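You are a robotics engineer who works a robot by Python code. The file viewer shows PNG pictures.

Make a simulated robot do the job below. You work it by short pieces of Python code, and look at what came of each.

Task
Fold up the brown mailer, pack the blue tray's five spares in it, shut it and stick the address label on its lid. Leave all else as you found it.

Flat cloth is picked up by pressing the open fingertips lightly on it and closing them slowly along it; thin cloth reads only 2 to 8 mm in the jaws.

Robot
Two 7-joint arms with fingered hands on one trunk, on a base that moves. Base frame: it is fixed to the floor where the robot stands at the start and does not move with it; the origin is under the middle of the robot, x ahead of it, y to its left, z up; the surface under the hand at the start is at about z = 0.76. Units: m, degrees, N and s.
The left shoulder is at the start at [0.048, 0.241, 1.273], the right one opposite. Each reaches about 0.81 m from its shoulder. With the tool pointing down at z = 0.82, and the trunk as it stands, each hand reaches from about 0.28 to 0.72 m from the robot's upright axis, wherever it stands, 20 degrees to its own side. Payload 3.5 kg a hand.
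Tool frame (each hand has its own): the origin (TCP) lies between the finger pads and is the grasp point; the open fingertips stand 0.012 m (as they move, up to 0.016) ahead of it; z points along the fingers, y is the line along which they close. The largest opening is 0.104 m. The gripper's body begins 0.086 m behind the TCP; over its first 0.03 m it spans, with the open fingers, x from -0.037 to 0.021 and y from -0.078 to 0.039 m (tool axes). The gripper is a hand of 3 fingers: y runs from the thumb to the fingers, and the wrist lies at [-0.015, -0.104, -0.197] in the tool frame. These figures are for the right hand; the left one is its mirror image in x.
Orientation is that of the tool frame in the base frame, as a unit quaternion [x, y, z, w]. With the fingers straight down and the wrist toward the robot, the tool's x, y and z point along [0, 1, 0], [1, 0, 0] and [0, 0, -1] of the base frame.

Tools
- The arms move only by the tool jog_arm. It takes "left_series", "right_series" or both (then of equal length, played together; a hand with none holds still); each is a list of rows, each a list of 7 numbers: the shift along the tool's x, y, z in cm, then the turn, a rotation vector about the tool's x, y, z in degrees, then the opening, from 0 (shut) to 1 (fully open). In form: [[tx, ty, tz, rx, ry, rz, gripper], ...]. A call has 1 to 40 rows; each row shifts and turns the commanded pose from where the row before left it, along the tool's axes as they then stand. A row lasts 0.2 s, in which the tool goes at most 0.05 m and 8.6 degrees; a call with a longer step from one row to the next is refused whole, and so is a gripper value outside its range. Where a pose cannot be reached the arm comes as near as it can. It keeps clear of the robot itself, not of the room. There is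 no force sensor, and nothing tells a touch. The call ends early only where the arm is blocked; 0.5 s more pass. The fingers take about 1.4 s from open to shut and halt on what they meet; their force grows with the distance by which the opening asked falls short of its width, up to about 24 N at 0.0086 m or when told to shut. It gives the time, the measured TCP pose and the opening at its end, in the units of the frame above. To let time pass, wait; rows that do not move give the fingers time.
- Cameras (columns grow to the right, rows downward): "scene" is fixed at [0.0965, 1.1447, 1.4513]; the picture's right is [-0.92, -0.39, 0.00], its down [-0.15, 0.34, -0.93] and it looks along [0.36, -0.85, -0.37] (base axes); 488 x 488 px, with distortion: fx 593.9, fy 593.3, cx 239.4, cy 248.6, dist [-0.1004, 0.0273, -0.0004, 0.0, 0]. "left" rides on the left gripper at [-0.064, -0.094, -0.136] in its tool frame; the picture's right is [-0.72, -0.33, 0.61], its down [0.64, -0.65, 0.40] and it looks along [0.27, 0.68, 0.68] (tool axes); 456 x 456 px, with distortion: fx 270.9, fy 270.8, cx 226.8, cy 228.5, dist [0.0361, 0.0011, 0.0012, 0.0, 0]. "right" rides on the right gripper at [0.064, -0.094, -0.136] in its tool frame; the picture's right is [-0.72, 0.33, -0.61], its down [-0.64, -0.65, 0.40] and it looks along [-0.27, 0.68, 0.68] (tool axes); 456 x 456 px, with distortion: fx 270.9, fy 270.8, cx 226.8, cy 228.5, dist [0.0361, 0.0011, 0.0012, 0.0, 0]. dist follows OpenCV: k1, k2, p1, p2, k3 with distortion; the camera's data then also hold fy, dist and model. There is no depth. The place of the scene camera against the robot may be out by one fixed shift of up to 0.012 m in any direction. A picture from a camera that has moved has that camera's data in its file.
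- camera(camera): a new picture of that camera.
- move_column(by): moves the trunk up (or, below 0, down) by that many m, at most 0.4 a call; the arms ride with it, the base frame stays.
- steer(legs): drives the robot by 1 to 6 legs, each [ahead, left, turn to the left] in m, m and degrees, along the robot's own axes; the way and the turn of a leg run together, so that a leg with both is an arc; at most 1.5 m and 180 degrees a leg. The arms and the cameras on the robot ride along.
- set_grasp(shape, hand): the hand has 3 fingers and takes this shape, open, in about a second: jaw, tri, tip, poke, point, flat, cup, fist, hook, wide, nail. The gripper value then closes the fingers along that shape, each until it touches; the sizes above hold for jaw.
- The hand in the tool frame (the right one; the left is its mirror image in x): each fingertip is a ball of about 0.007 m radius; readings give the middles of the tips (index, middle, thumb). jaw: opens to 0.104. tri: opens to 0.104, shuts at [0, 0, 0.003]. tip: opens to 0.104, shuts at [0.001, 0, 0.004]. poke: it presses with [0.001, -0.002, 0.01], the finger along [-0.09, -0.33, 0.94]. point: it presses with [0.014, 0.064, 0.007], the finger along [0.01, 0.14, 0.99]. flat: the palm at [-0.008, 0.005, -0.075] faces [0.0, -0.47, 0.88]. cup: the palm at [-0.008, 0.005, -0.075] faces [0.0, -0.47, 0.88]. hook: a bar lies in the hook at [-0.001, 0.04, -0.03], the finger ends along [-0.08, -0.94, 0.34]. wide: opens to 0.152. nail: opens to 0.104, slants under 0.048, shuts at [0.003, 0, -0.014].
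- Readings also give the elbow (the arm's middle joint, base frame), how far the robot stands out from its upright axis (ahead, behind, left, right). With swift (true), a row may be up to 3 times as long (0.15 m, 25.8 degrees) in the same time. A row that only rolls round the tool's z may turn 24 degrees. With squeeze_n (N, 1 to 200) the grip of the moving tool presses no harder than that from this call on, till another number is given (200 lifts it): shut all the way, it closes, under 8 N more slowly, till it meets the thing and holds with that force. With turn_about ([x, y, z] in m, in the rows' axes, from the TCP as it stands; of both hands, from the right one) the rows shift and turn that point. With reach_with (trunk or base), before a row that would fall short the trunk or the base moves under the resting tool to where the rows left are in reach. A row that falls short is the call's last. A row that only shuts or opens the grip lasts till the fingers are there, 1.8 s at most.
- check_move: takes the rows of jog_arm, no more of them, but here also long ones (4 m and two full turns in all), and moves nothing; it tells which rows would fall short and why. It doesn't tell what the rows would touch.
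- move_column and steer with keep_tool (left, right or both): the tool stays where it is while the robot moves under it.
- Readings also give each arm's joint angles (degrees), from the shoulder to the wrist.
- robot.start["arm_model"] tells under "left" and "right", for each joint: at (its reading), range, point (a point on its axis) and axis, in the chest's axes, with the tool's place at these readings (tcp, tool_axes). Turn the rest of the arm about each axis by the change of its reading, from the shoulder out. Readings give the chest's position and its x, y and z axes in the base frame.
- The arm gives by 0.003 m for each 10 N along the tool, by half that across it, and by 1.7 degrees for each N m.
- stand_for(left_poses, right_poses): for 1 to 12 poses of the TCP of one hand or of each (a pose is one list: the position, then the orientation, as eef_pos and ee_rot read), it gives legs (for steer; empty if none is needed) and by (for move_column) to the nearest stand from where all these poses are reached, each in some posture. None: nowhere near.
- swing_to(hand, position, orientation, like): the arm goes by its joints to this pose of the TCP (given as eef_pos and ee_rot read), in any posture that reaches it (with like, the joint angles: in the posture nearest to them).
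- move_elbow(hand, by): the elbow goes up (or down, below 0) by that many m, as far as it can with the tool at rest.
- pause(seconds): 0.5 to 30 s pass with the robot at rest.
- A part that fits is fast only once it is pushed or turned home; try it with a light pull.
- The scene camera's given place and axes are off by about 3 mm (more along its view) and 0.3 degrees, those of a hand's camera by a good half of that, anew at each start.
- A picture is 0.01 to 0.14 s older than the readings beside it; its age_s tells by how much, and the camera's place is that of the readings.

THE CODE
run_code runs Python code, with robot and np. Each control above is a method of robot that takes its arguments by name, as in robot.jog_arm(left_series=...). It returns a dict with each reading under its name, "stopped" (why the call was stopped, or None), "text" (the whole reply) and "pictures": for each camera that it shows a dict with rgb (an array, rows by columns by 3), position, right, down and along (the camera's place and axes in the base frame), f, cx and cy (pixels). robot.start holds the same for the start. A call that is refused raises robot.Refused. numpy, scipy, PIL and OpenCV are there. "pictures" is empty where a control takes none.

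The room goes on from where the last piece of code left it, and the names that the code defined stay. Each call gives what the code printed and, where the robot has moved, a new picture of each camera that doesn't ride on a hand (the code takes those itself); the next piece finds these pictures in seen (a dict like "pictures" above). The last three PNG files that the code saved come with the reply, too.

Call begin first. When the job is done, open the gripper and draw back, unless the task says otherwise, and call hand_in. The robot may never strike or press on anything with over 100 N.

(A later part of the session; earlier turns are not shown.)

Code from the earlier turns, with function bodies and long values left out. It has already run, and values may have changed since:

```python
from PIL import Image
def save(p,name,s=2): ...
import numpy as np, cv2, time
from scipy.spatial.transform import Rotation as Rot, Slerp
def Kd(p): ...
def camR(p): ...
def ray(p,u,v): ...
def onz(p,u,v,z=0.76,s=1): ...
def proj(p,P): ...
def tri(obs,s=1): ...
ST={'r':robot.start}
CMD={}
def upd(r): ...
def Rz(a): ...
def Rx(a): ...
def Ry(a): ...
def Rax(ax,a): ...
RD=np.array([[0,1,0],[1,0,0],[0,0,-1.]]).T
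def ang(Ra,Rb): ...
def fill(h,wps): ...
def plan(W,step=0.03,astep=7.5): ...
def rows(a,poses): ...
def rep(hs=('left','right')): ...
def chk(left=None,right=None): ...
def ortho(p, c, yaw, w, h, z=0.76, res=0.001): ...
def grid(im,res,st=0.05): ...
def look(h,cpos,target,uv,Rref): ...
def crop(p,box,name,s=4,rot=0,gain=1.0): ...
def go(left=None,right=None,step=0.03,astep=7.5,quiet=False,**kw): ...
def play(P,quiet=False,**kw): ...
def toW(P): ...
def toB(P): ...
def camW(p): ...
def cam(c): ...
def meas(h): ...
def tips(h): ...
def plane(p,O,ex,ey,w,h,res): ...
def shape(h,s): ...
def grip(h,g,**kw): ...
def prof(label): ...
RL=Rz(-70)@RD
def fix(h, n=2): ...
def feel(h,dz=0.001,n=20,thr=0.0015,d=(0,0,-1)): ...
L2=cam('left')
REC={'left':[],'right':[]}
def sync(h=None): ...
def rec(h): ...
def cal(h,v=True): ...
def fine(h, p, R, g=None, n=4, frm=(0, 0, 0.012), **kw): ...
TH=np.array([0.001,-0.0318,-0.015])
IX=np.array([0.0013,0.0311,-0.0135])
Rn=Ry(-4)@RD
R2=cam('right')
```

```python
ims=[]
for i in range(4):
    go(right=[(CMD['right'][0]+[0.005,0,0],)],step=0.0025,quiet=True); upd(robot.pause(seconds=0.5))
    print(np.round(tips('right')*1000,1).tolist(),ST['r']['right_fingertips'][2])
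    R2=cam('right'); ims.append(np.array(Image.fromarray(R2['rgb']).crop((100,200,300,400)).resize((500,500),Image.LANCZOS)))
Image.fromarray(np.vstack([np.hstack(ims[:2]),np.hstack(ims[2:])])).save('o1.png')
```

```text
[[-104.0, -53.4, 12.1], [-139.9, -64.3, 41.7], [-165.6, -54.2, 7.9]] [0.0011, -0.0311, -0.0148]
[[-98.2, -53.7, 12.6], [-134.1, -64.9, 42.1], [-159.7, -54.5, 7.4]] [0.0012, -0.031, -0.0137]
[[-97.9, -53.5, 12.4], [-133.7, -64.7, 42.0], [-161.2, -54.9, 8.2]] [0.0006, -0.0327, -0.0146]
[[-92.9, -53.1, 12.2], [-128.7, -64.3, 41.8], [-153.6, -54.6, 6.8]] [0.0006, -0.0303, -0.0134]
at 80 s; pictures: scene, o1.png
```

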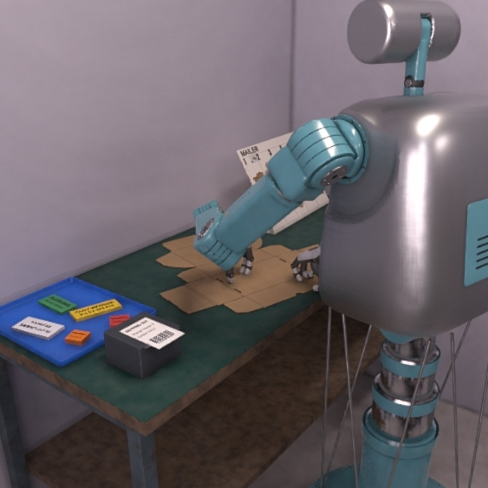

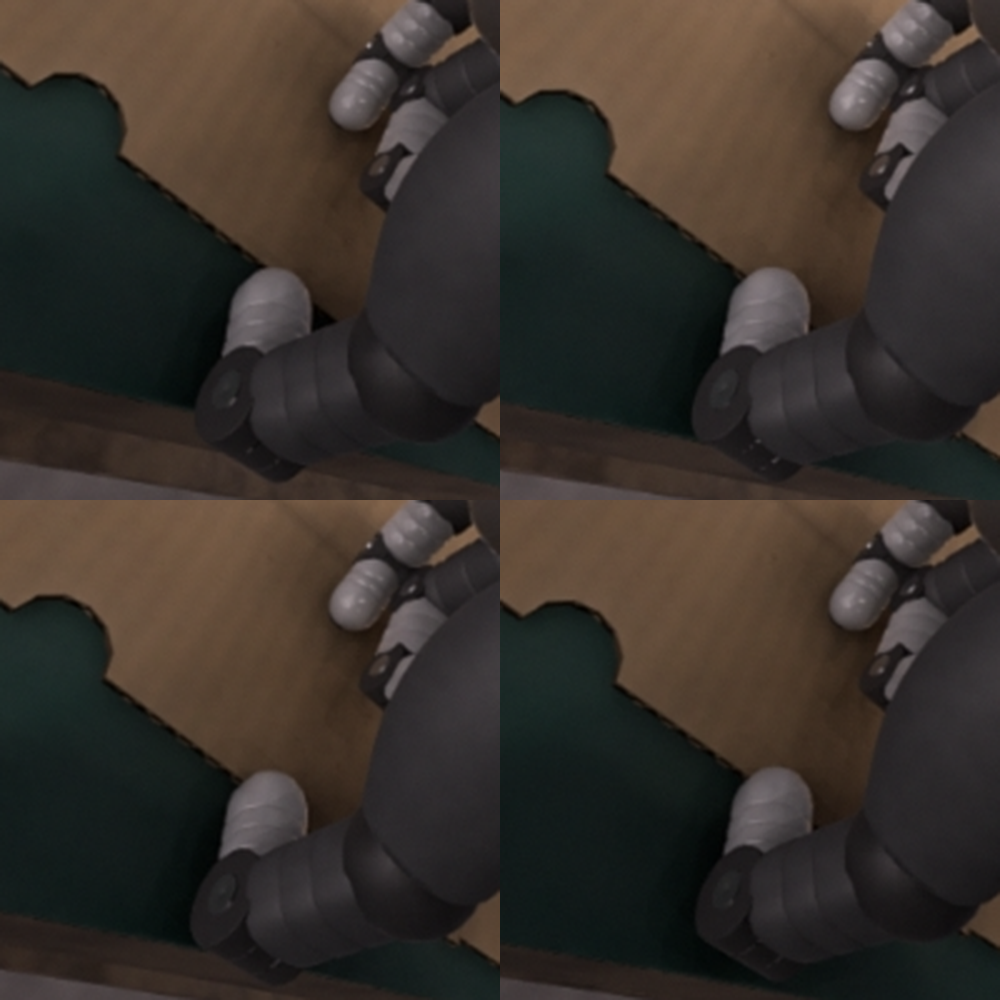

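```python
ims=[]
for i in range(4):
    go(right=[(CMD['right'][0]+[0.0003*i,0,0.005],)],step=0.0025,quiet=True); upd(robot.pause(seconds=0.5))
    print(np.round(tips('right')*1000,1).tolist(),ST['r']['right_fingertips'][2])
    R2=cam('right'); ims.append(np.array(Image.fromarray(R2['rgb']).crop((100,200,300,400)).resize((500,500),Image.LANCZOS)))
Image.fromarray(np.vstack([np.hstack(ims[:2]),np.hstack(ims[2:])])).save('o1.png')
L2=cam('left');save(L2,'left.png');save(R2,'right.png')
```

```text
[[-90.9, -54.8, 13.5], [-126.8, -66.0, 42.9], [-152.2, -56.7, 8.1]] [0.0002, -0.0309, -0.0137]
[[-89.5, -55.6, 17.9], [-125.5, -66.6, 47.3], [-150.7, -57.3, 13.8]] [0.0003, -0.0307, -0.015]
[[-86.2, -55.3, 25.6], [-122.3, -66.4, 54.9], [-148.0, -56.9, 21.7]] [0.0003, -0.0312, -0.0154]
[[-86.5, -54.7, 31.2], [-122.6, -65.8, 60.5], [-148.3, -56.3, 27.3]] [0.0003, -0.0312, -0.0154]
at 87 s; pictures: scene, o1.png, left.png, right.png
```

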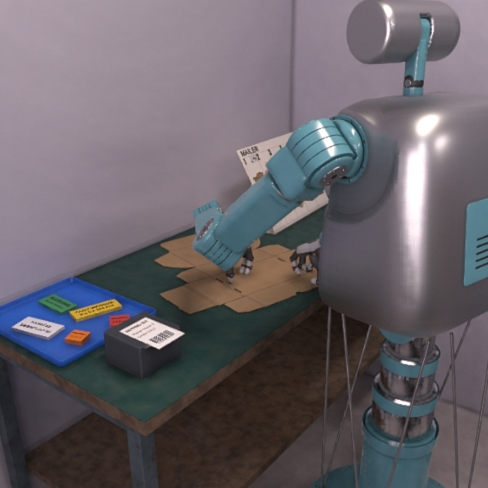

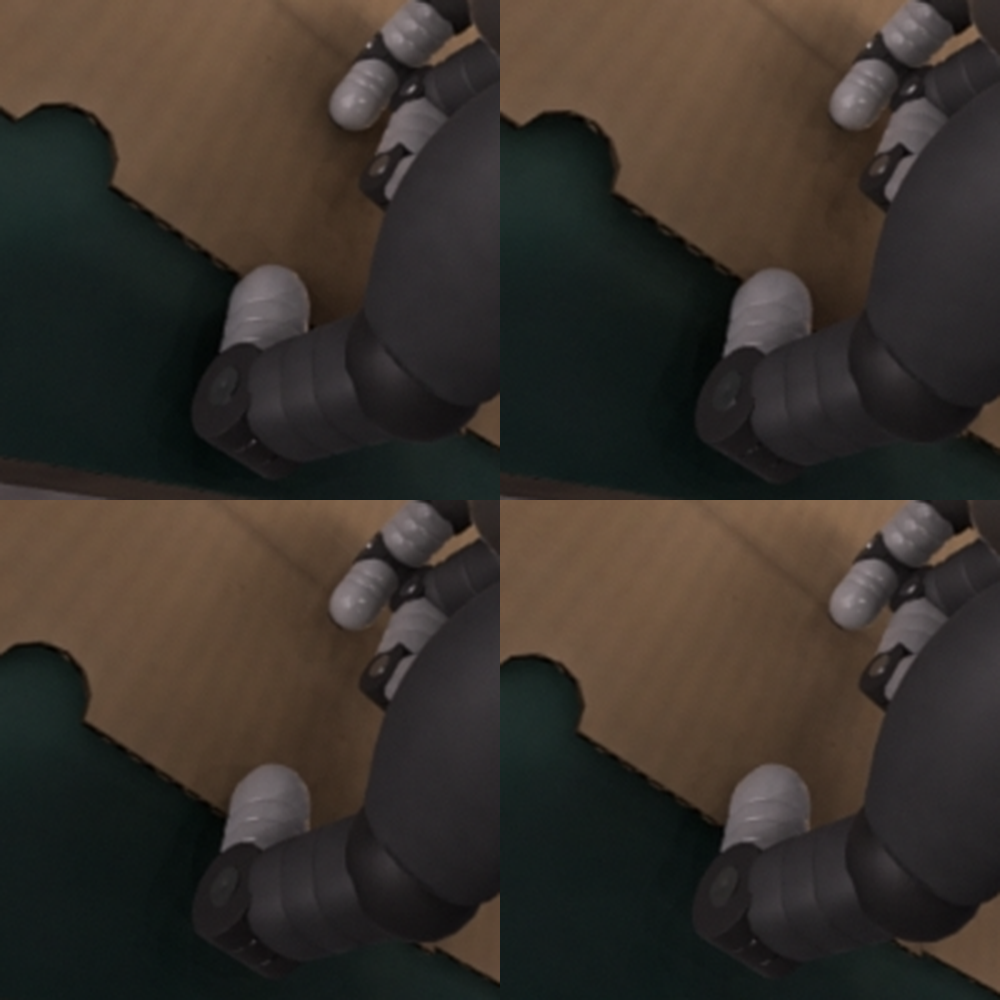

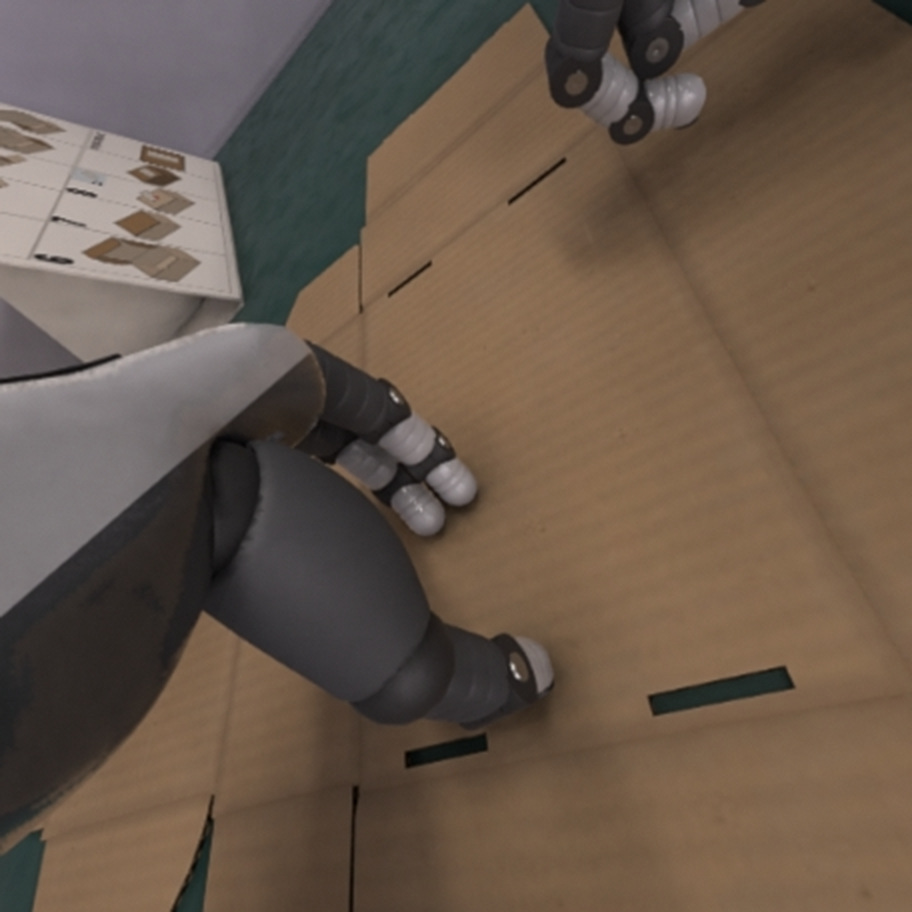

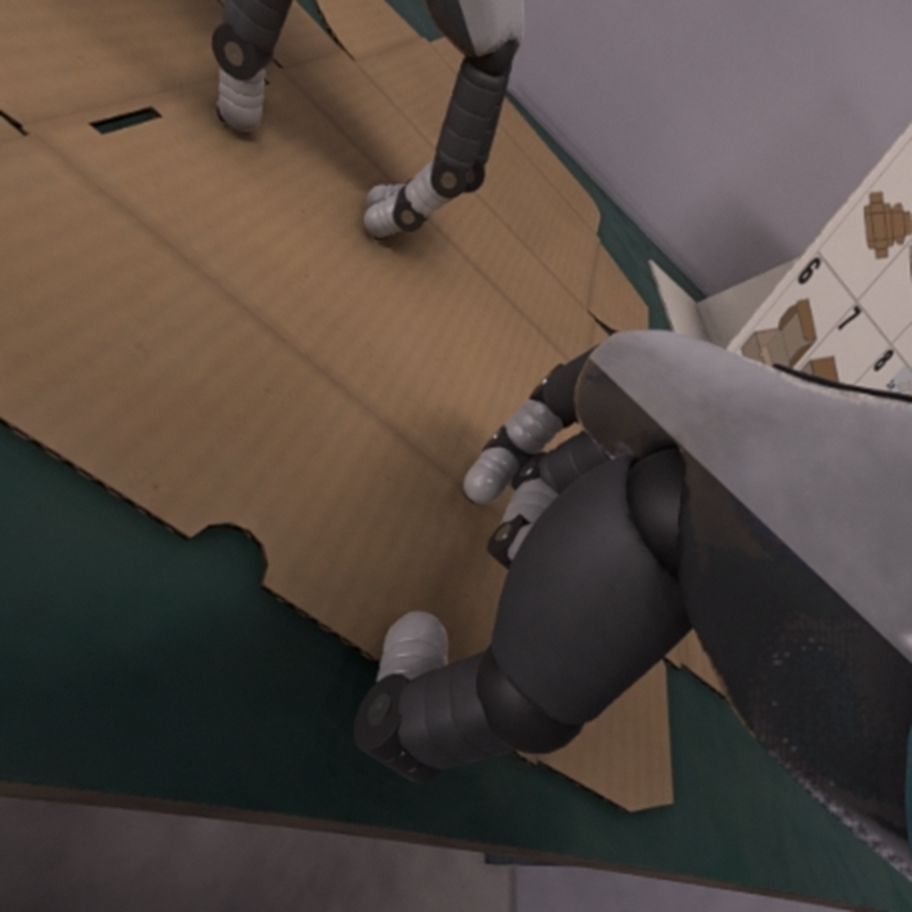

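```python
from scipy.optimize import least_squares
# blank model, mm. Each panel: parent, hinge origin in the parent's frame, outward direction (deg), outline (out, along)
def rect(a,b): return [(0,-b),(a,-b),(a,b),(0,b)]
PAN={'base':(None,None,None,[(-75.5,-119),(75.5,-119),(75.5,119),(-75.5,119)]),
 'front':('base',(-75.5,0),180,[(0,-117),(79,-117),(79,-12),(70,-7),(70,7),(79,12),(79,117),(0,117)]),
 'back':('base',(75.5,0),0,rect(82,117)),
 'lid':('back',(82,0),0,rect(146,110)),
 'tuck':('lid',(146,0),0,[(0,-105),(62,-105),(78,-90),(78,90),(62,105),(0,105)]),
 'dustL':('lid',(0,110),90,[(0,-1),(0,-142),(71,-118),(71,-65),(40,-22)]),
 'dustR':('lid',(0,-110),-90,[(0,1),(0,142),(71,118),(71,65),(40,22)]),
 'earBL':('back',(0,117),90,[(0,-4),(0,-80),(48,-77),(73,-64),(73,-4)]),
 'earBR':('back',(0,-117),-90,[(0,4),(0,80),(48,77),(73,64),(73,4)]),
 'earFL':('front',(0,-117),-90,[(0,4),(0,79),(48,77),(73,64),(73,4)]),
 'earFR':('front',(0,117),90,[(0,-4),(0,-79),(48,-77),(73,-64),(73,-4)]),
 'outL':('base',(0,119),90,rect(83,78)),'outR':('base',(0,-119),-90,rect(83,78)),
 'strL':('outL',(83,0),0,rect(5.5,75)),'strR':('outR',(83,0),0,rect(5.5,75)),
 'inL':('strL',(5.5,0),0,[(0,-74),(80,-71),(80,71),(0,74)]),'inR':('strR',(5.5,0),0,[(0,-74),(80,-71),(80,71),(0,74)])}
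BX={'x':0.,'y':0.,'yaw':0.,'z':0.001}; A={k:0. for k in PAN}
def frame(n,B=None,An=None):
    B=B or BX; An=An or A
    if n=='base': return np.array([B['x'],B['y'],B['z']]),Rz(B['yaw'])@Ry(B.get('pitch',0))@Rx(B.get('roll',0))
    par,o,d,_=PAN[n]; p,R=frame(par,B,An)
    return p+R@np.array([o[0],o[1],0])/1000,R@Rz(d)@Ry(-An[n])
def pt(n,a,b,c=0,B=None,An=None):
    p,R=frame(n,B,An); return p+R@np.array([a,b,c])/1000
def overlay(p,s=2,gain=1.2):
    im=cv2.resize(np.clip(np.asarray(p['rgb'])*gain,0,255).astype(np.uint8),None,fx=s,fy=s,interpolation=cv2.INTER_CUBIC)
    polys=[(n,PAN[n][3]) for n in PAN]+[('base',[(sx*25,sy*112),(sx*56,sy*112),(sx*56,sy*116),(sx*25,sy*116)]) for sx in(1,-1) for sy in (1,-1)]
    for n,o in polys:
        P=np.array([pt(n,*q) for q in o+o[:1]])
        for a,b in zip(P[:-1],P[1:]):
            Q=a+(b-a)*np.linspace(0,1,12)[:,None]; C=(Q-p['position'])@camR(p).T
            ok=(C[:,2]>0.02)&(np.hypot(C[:,0],C[:,1])<1.4*C[:,2])
            if ok.sum()<2: continue
            uv=(proj(p,Q[ok])+.5)*s-.5
            cv2.polylines(im,[np.round(uv*16).astype(np.int32)],False,(0,255,255),1,cv2.LINE_AA,4)
    return im
def fit(obs,free,s=2):
    # obs: (picture,u,v,panel,a,b)
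    def mk(x):
        B=dict(BX);An=dict(A)
        for k,v in zip(free,x): (An if k in PAN else B)[k]=v
        return B,An
    def res(x):
        B,An=mk(x); return np.concatenate([(proj(o[0],pt(*o[3:],B=B,An=An))[0]+.5)*s-.5-np.array(o[1:3]) for o in obs])
    r=least_squares(res,[A[k] if k in PAN else BX.get(k,0) for k in free],x_scale=[1 if k not in 'xyz' else 0.001 for k in free])
    B,An=mk(r.x);BX.update(B);A.update(An)
    print({k:round(float(v),4) for k,v in zip(free,r.x)},'res',np.round(r.fun,1))
fit([(L2,650,704,'base',-25,114,1),(L2,791,678,'base',-56,114,1),(L2,406,759,'base',56,114,1),(L2,510,202,'base',-25,-114,1),(L2,565,160,'base',-56,-114,1),(L2,389,295,'base',56,-114,1),(R2,93,130,'base',-56,114,1),(R2,157,112,'base',-25,114,1)],['x','y','yaw'])
Image.fromarray(np.hstack([overlay(L2),overlay(R2)])).save('o1.png')
```

```text
{'x': 0.0085, 'y': 0.003, 'yaw': 2.4249} res [ 4.4  1.8 -2.6  0.6  6.4 -0.8  2.5  4.1  3.4  3.   3.5  2.9  6.6 -1.2
  2.8 -0.2]
at 87 s; pictures: o1.png
```

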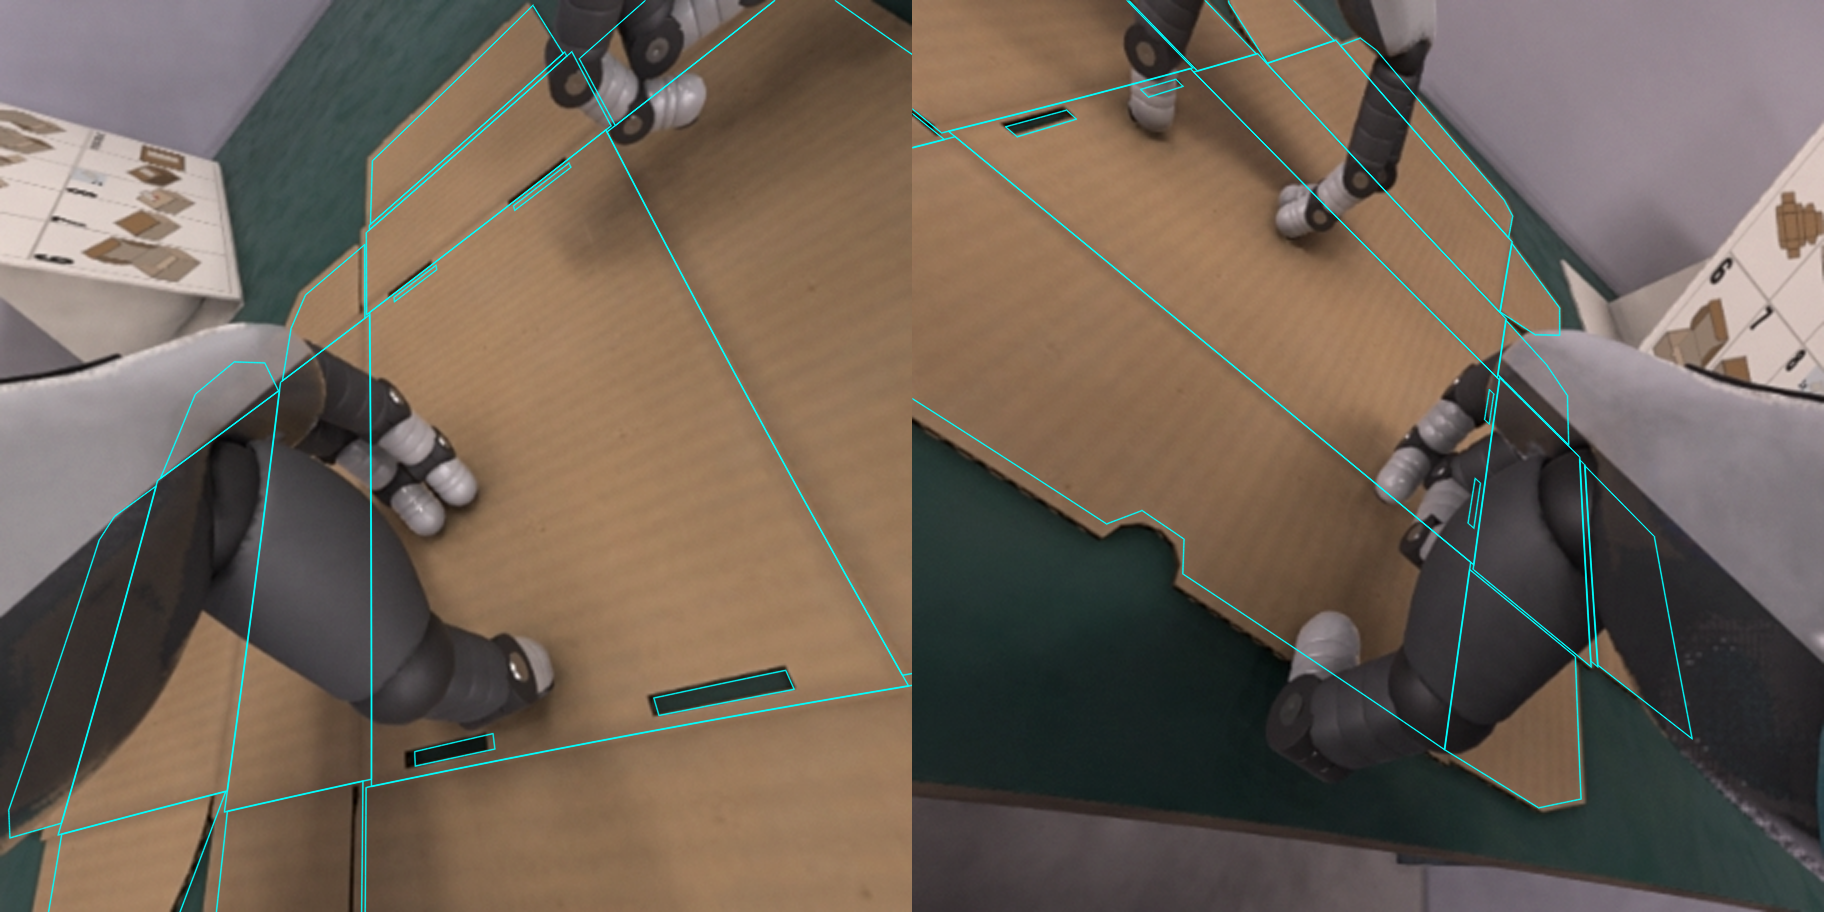

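```python
PAN['front']=('base',(-75.5,0),180,[(0,-117),(81.5,-117),(81.5,-12),(71,-7),(71,7),(81.5,12),(81.5,117),(0,117)])
go(right=[(CMD['right'][0]+[0,0,0.05],)],quiet=True)
shape('right','jaw')
RR=Rz(40)@RD
chk(right=[([0.01,-0.075,0.05],RR,0.5),([0.01,-0.075,0.011],)])
go(right=[([0.01,-0.075,0.05],RR,0.5)])
fine('right',[0.01,-0.075,0.02],RR)
go(left=[(CMD['left'][0]+[0,0,0.002],)],right=[([0.01,-0.075,0.011],)],step=0.004)
c0=np.array([BX['x'],BX['y'],0]); c1=np.array([-0.073,-0.002,0]); dy=17.3-BX['yaw']
def moved(h,t): return (Rz(dy*t)@(CMD[h][0]-c0)+c0+(c1-c0)*t,Rz(dy*t)@CMD[h][1])
wl=[moved('left',t) for t in (0.25,0.5,0.75,1)];wr=[moved('right',t) for t in (0.25,0.5,0.75,1)]
chk(left=wl,right=wr)
```

```text
every row is in reach
right fingertips at the last pose, as now bent (base frame): [[0.652, -0.327, 0.768], [0.653, -0.344, 0.768], [0.538, -0.35, 0.769]]
right t 91.1 pos [ 0.0103 -0.0714  0.048 ] err mm [ 0.3  3.6 -2. ] aerr 0.2 w 0.0511 q [49.3, 26.0, -62.7, 88.2, 39.9, -54.1, 14.4]
cal right 8 [0.3 1.2 0.3] 0.09
left t 98.2 pos [0.0195 0.0686 0.0147] err mm [-0.5 -1.4  3.7] aerr 0.5 w 0.0526 q [47.1, 16.8, -47.9, 64.9, 65.5, -58.9, -47.2]
right t 98.2 pos [ 0.0113 -0.074   0.0151] err mm [1.3 1.  4.1] aerr 0.2 w 0.0522 q [47.2, 24.5, -63.4, 82.3, 39.4, -48.7, 11.7]
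every row is in reach
left fingertips at the last pose, as now bent (base frame): [[0.586, -0.209, 0.768], [0.603, -0.208, 0.767], [0.588, -0.14, 0.768]]
right fingertips at the last pose, as now bent (base frame): [[0.568, -0.294, 0.767], [0.575, -0.31, 0.767], [0.509, -0.327, 0.768]]
at 98 s; pictures: scene
```

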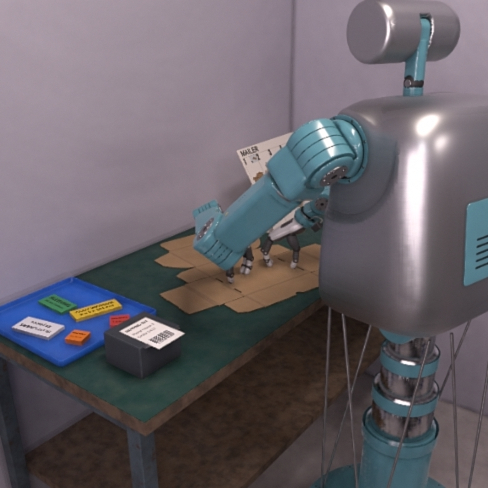

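```python
go(left=wl,right=wr,step=0.006,astep=2)
BX.update(x=-0.073,y=-0.002,yaw=17.3)
go(left=[(CMD['left'][0]+[0,0,0.08],)],right=[(CMD['right'][0]+[0,0,0.08],)],step=0.02)
def both(name='o1.png',ov=True):
    global L2,R2
    L2=cam('left');R2=cam('right')
    f=overlay if ov else (lambda p:cv2.resize(np.clip(np.asarray(p['rgb'])*1.2,0,255).astype(np.uint8),None,fx=2,fy=2,interpolation=cv2.INTER_CUBIC))
    Image.fromarray(f(L2)).save('left.png');Image.fromarray(f(R2)).save('right.png')
both()
```

```text
left t 102.8 pos [-0.0785  0.0675  0.0153] err mm [0.6 1.9 4.3] aerr 1.0 w 0.0531 q [28.1, 26.9, -46.8, 100.0, 40.9, -58.1, -11.3]
right t 102.8 pos [-0.0474 -0.0758  0.0152] err mm [4.1 1.3 4.2] aerr 0.3 w 0.0509 q [45.5, 31.7, -67.3, 93.1, 47.8, -47.4, -0.1]
left t 104.1 pos [-0.0818  0.0654  0.0915] err mm [-2.7 -0.2  0.5] aerr 0.9 w 0.0521 q [32.9, 28.6, -44.3, 111.3, 43.4, -70.5, -4.3]
right t 104.1 pos [-0.0513 -0.0773  0.0879] err mm [ 0.3 -0.3 -3.1] aerr 0.5 w 0.0521 q [51.0, 36.1, -65.5, 105.1, 50.6, -56.6, 6.1]
at 104 s; pictures: scene, left.png, right.png
```

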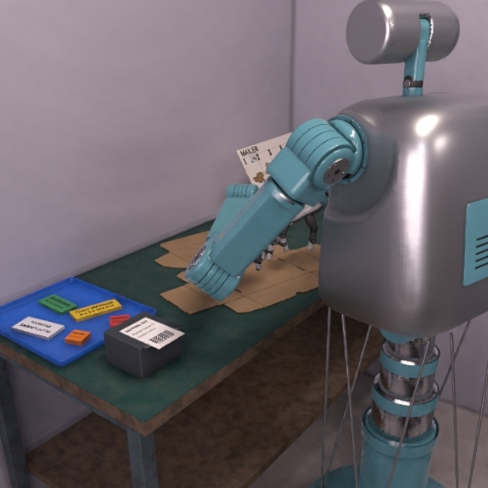

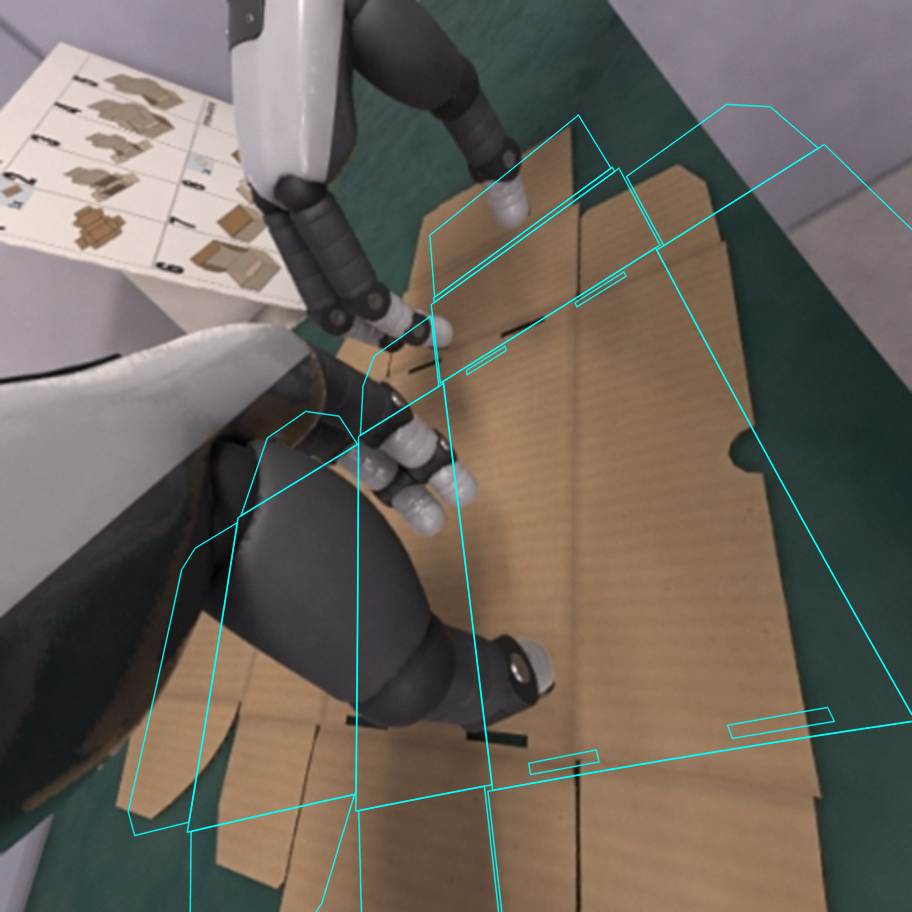

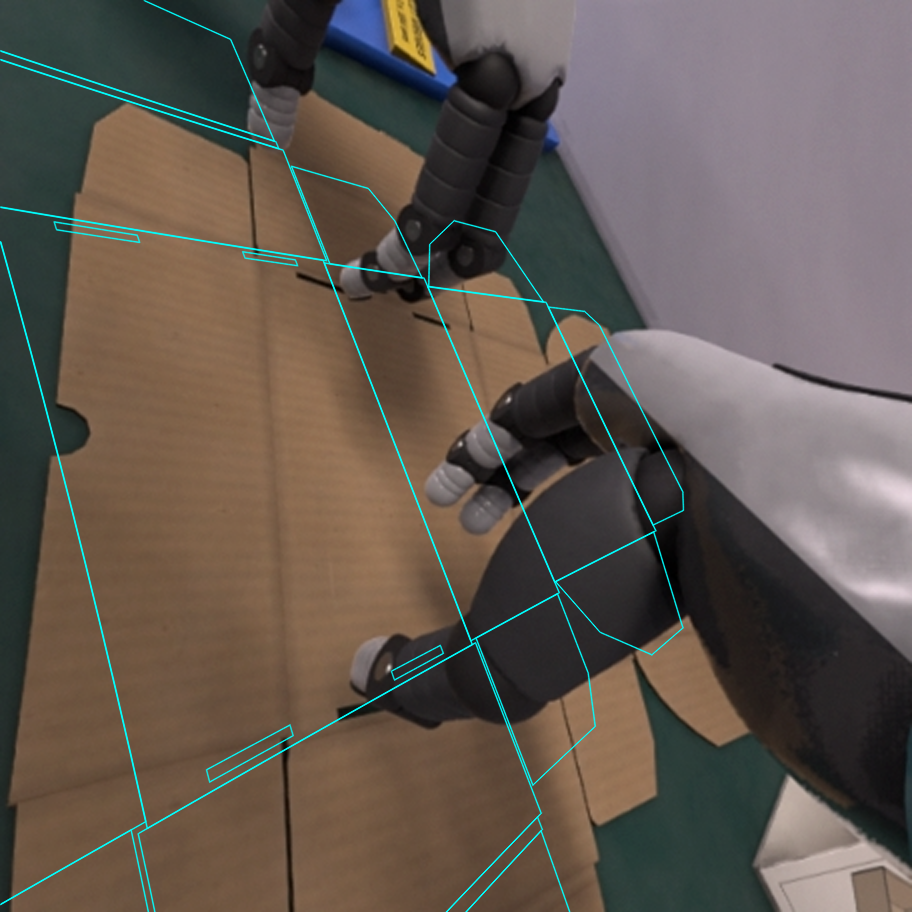

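```python
BX.update(x=0.0085,y=0.003,yaw=2.4)
fit([(L2,467,736,'base',-25,114,1),(L2,527,741,'base',-56,114,1),(L2,347,720,'base',56,114,1),(L2,502,335,'base',-25,-114,1),(L2,409,372,'base',56,-114,1),(R2,297,274,'base',-56,114,1),(R2,414,315,'base',25,114,1),(R2,338,713,'base',-56,-114,1)],['x','y','yaw'])
go(left=[([-0.05,0.16,0.12],)],right=[([-0.03,-0.05,0.14],Rz(0)@RD)])
shape('right','nail');grip('right',0.45)
p,R=look('left',(-0.06,0.11,0.19),(-0.03,-0.05,0.15),(350,90),Rz(-40)@RD)
print(p,R)
chk(left=[(p,R)])
```

```text
{'x': 0.008, 'y': 0.0021, 'yaw': 2.2957} res [ 1.7 -2.5  0.8  0.1  1.8 -1.2  0.1  1.4  0.5  0.9  1.8  0.8  0.7 -0.
  0.  -3.1]
left t 106.1 pos [-0.0529  0.1623  0.1215] err mm [-2.9  2.3  1.5] aerr 0.9 w 0.0521 q [34.6, 41.1, -35.6, 109.3, 60.5, -69.3, -15.4]
right t 106.1 pos [-0.0291 -0.0493  0.1399] err mm [ 0.9  0.7 -0.1] aerr 0.3 w 0.0521 q [48.2, 16.5, -59.4, 108.6, 12.2, -96.2, 61.5]
[0.0476 0.0193 0.0814] [[ 0.7882  0.6153 -0.0165]
 [ 0.5513 -0.7176 -0.4256]
 [-0.2737  0.3263 -0.9048]]
every row is in reach
left fingertips at the last pose, as now bent (base frame): [[0.672, -0.312, 0.85], [0.688, -0.312, 0.845], [0.668, -0.249, 0.827]]
at 109 s; pictures: scene
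```

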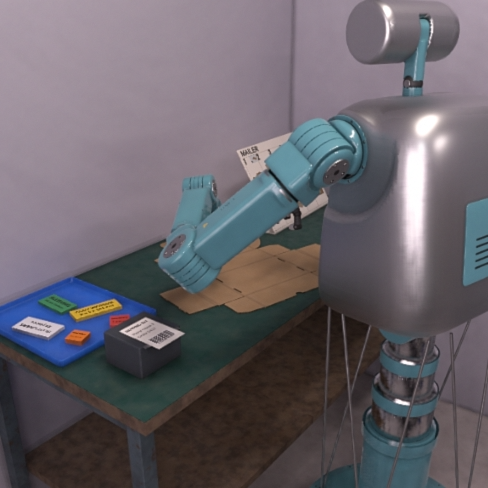

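```python
go(left=[(p,R)],step=0.02)
ims=[]
for g in (0.45,0.25):
    grip('right',g)
    L=cam('left'); pp,RR_=meas('right')
    im=plane(L,pp+RR_@np.array([0.001,0,-0.015]),-RR_[:,1],-RR_[:,2],0.14,0.06,0.0001)
    ims.append(grid(np.clip(im*1.6,0,255).astype(np.uint8),0.0001,0.005)); print(ST['r']['right_fingertips'])
Image.fromarray(np.vstack(ims)).save('o1.png'); save(L,'left.png')
```

```text
left t 111.2 pos [0.0451 0.0216 0.0812] err mm [-2.5  2.3 -0.2] aerr 0.7 w 0.0521 q [41.9, 14.3, -34.6, 68.7, 74.8, -51.7, -37.2]
[[0.0011, 0.0317, -0.0141], [-0.0089, -0.0039, -0.0463], [0.0013, -0.0312, -0.0142]]
[[0.0023, 0.02, -0.0146], [-0.0092, -0.0052, -0.0484], [0.0013, -0.0215, -0.0147]]
at 113 s; pictures: scene, o1.png, left.png
```

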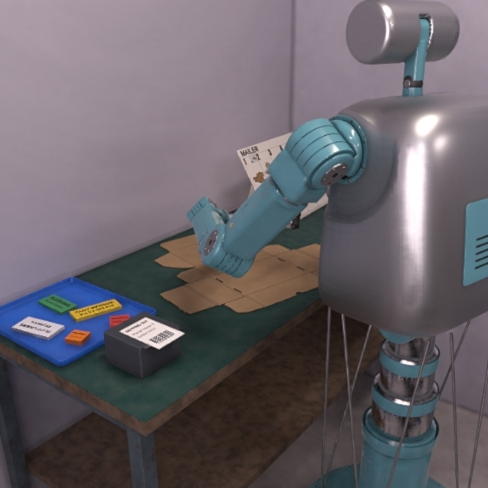

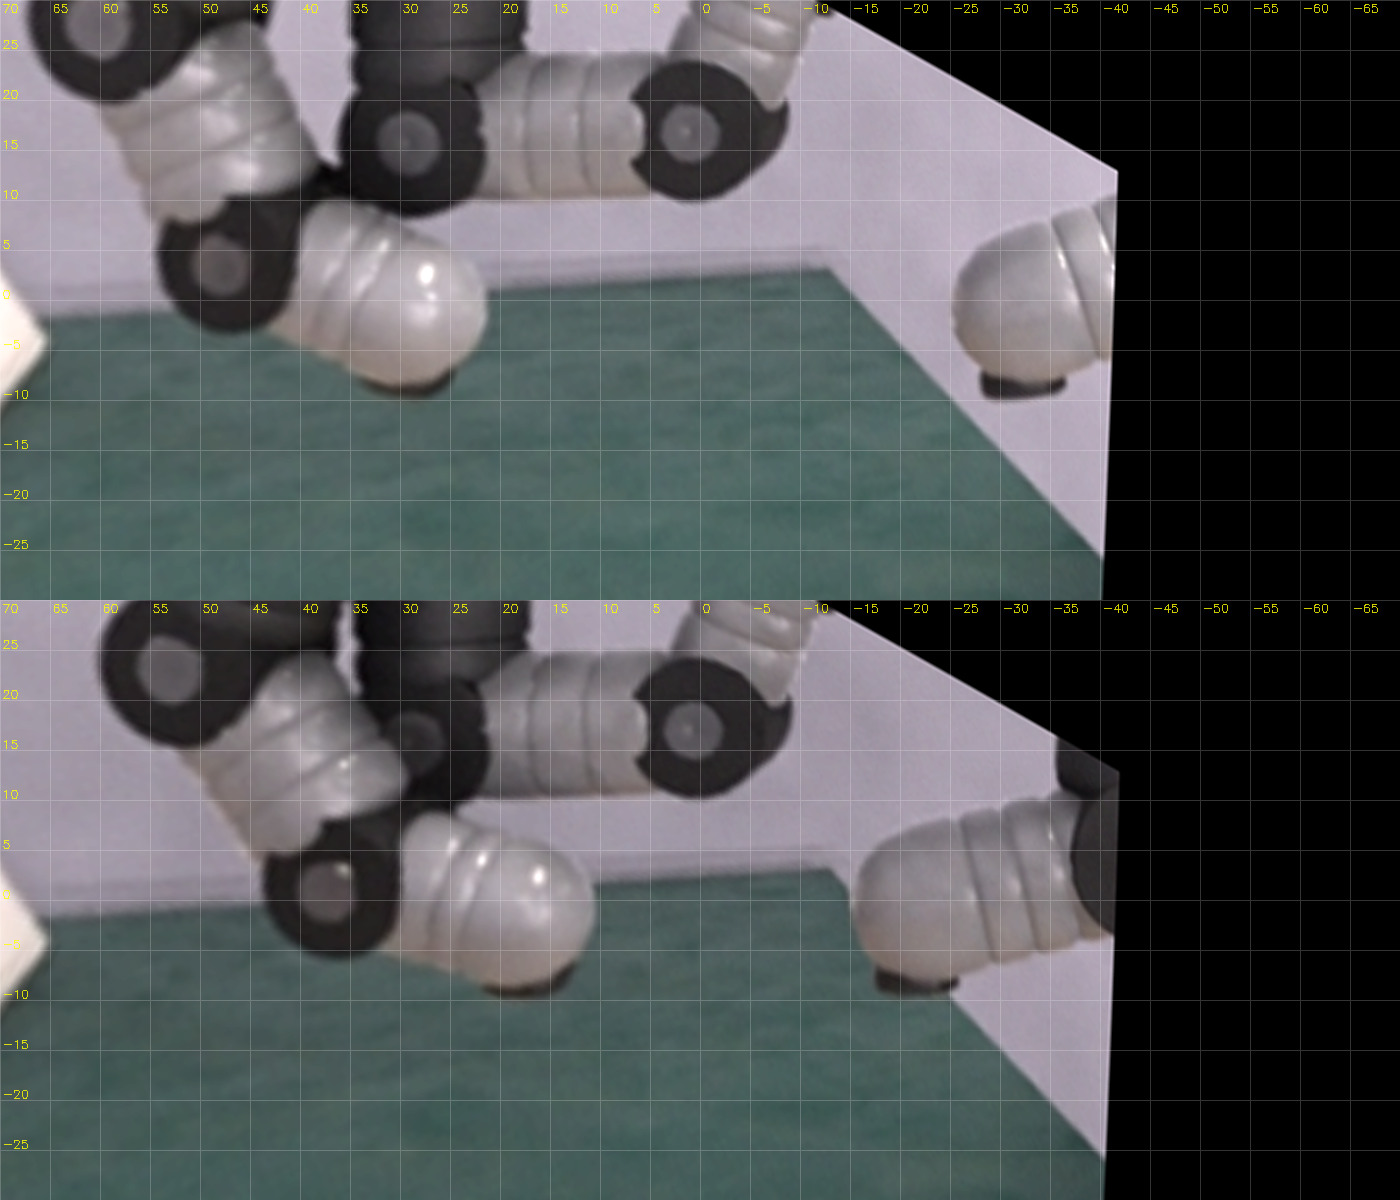

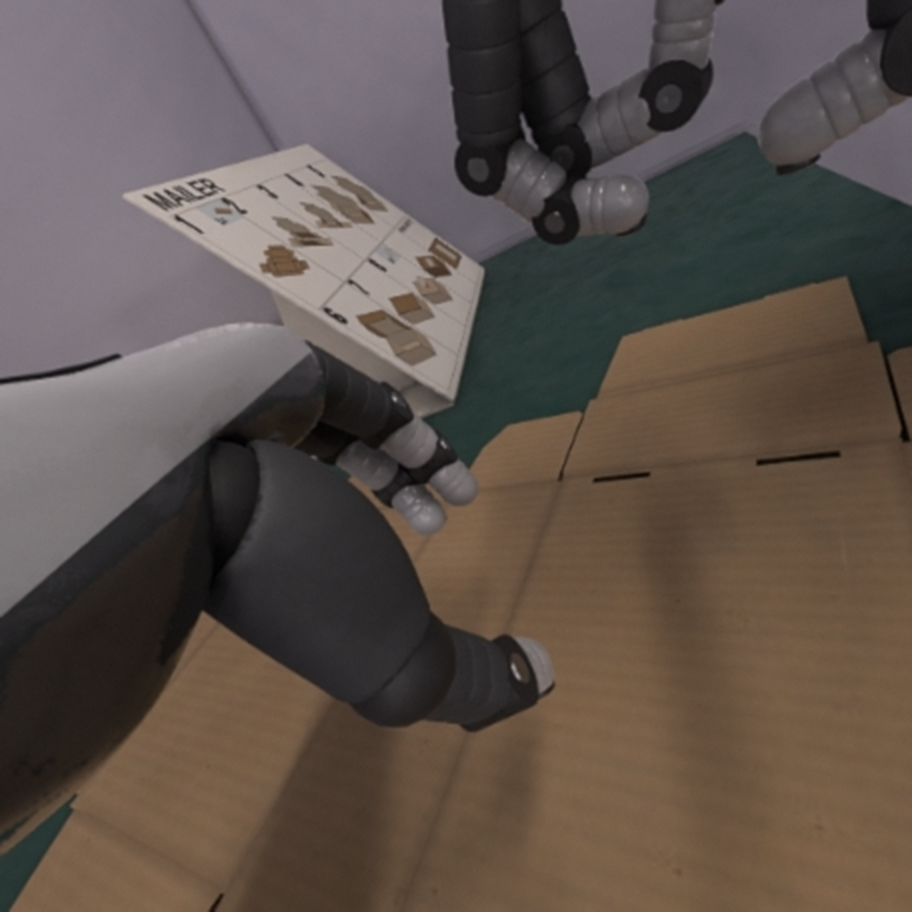

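```python
go(left=[([-0.02,0.2,0.12],Rz(-10)@RD)],right=[([-0.0,-0.2,0.12],RD,0.45)],quiet=True)
shape('left','nail');grip('left',0.45)
def mir(h,v):
    v=np.array(v,float).copy()
    if h=='left': v[0]=-v[0]
    return v
def pullpose(h,B,gap,z):
    s=1 if h=='left' else -1
    Rb=Rz(B['yaw']); R=Rb@Ry(5)@RD
    P=Rb@np.array([0.073+0.005+gap,s*0.245,0])+np.array([B['x'],B['y'],z])
    return (P-R@mir(h,IX),R)
for h in ('left','right'):
    p,R=pullpose(h,BX,0.008,0.018); chk(**{h:[(p,R)]})
go(left=[pullpose('left',BX,0.008,0.04)],right=[pullpose('right',BX,0.008,0.04)])
for h in ('left','right'):
    fine(h,*pullpose(h,BX,0.008,0.014))
go(left=[pullpose('left',BX,0.008,0.0065)],right=[pullpose('right',BX,0.008,0.0065)],step=0.003)
print(tips('left'),tips('right'))
both()
```

```text
every row is in reach
left fingertips at the last pose, as now bent (base frame): [[0.825, -0.102, 0.777], [0.803, -0.078, 0.814], [0.773, -0.072, 0.783]]
every row is in reach
right fingertips at the last pose, as now bent (base frame): [[0.589, -0.532, 0.778], [0.556, -0.526, 0.814], [0.535, -0.503, 0.784]]
left t 119.2 pos [0.0493 0.2522 0.0283] err mm [-2.6  1.8 -1. ] aerr 0.6 w 0.0451 q [34.2, 26.3, -29.6, 82.3, 21.7, -66.7, 26.2]
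right t 119.2 pos [ 0.0723 -0.2424  0.031 ] err mm [ 0.6 -0.6  1.7] aerr 0.4 w 0.0465 q [47.8, 32.3, -51.7, 76.3, 32.9, -59.1, 34.0]
cal left 4 [-0.7  0.5 -1.4] 0.57
cal right 12 [ 0.6 -0.1 -0. ] 0.08
left t 130.3 pos [ 0.0531  0.2502 -0.0041] err mm [ 1.2 -0.2  0.1] aerr 0.4 w 0.0451 q [33.6, 24.2, -30.3, 76.2, 19.8, -61.1, 26.1]
right t 130.3 pos [ 0.0708 -0.2422 -0.0043] err mm [-0.8 -0.3 -0.1] aerr 0.3 w 0.0464 q [46.1, 29.4, -52.4, 69.9, 30.9, -53.5, 33.2]
[[0.085  0.2498 0.0072]
 [0.0525 0.2593 0.0433]
 [0.0235 0.2484 0.0127]] [[ 0.1016 -0.2392  0.007 ]
 [ 0.0712 -0.2508  0.0429]
 [ 0.0411 -0.2425  0.0136]]
at 130 s; pictures: scene, left.png, right.png
```

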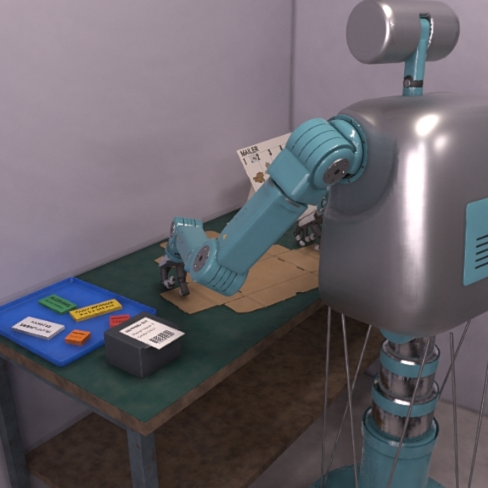

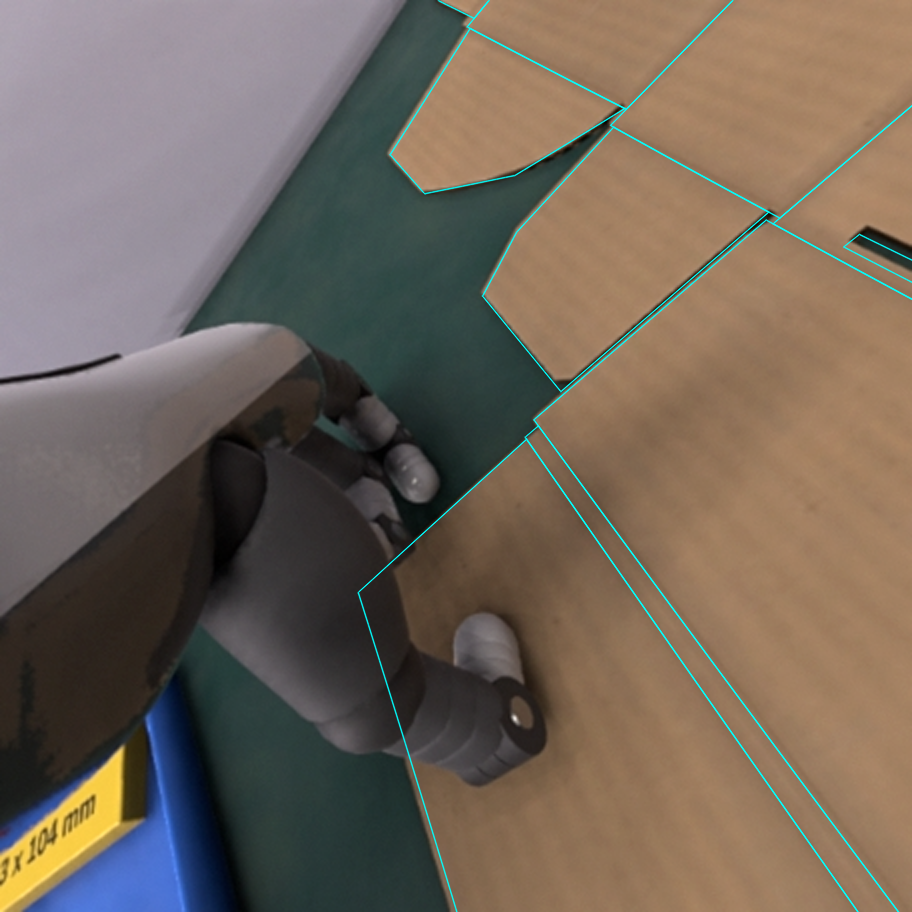

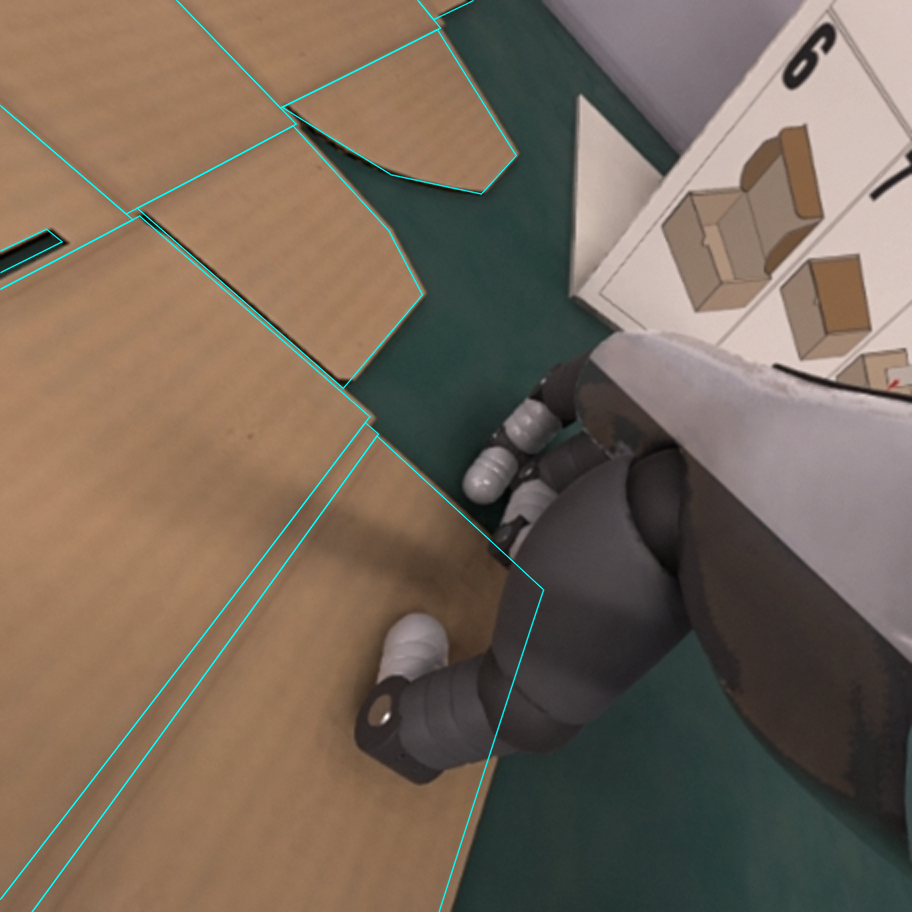

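```python
B0=dict(BX); B1=dict(BX,x=-0.068,y=-0.02,yaw=17.3)
def Bt(t): return {k:B0[k]+(B1[k]-B0[k])*t for k in B0}
go(left=[pullpose('left',BX,0.008,0.005)],right=[pullpose('right',BX,0.008,0.005)],step=0.003)
go(left=[pullpose('left',Bt(t),0,0.005) for t in (0,0.25,0.5)],right=[pullpose('right',Bt(t),0,0.005) for t in (0,0.25,0.5)],step=0.005)
BX.update(Bt(0.5)); print(tips('left'),tips('right'))
both()
```

```text
left t 130.8 pos [ 0.0535  0.2502 -0.0043] err mm [ 1.6 -0.2  1.4] aerr 0.4 w 0.0475 q [33.6, 24.1, -30.3, 76.1, 19.7, -60.8, 26.1]
right t 130.8 pos [ 0.0726 -0.2407 -0.0044] err mm [1.  1.1 1.3] aerr 0.3 w 0.0464 q [46.0, 29.3, -52.3, 69.7, 30.8, -53.2, 33.2]
left t 134.9 pos [-0.0256  0.2424 -0.004 ] err mm [1.2 0.8 1.7] aerr 0.3 w 0.0475 q [19.1, 26.9, -27.7, 97.3, 9.2, -70.5, 40.5]
right t 134.9 pos [ 0.0582 -0.2421 -0.004 ] err mm [1.2 1.8 1.7] aerr 0.4 w 0.0469 q [45.0, 32.7, -53.3, 73.2, 36.1, -51.0, 25.5]
[[ 0.0047  0.2468  0.0076]
 [-0.0273  0.2511  0.0435]
 [-0.0546  0.2365  0.0127]] [[ 0.0893 -0.2357  0.0067]
 [ 0.0597 -0.2504  0.0432]
 [ 0.0288 -0.2462  0.0139]]
at 135 s; pictures: scene, left.png, right.png
```

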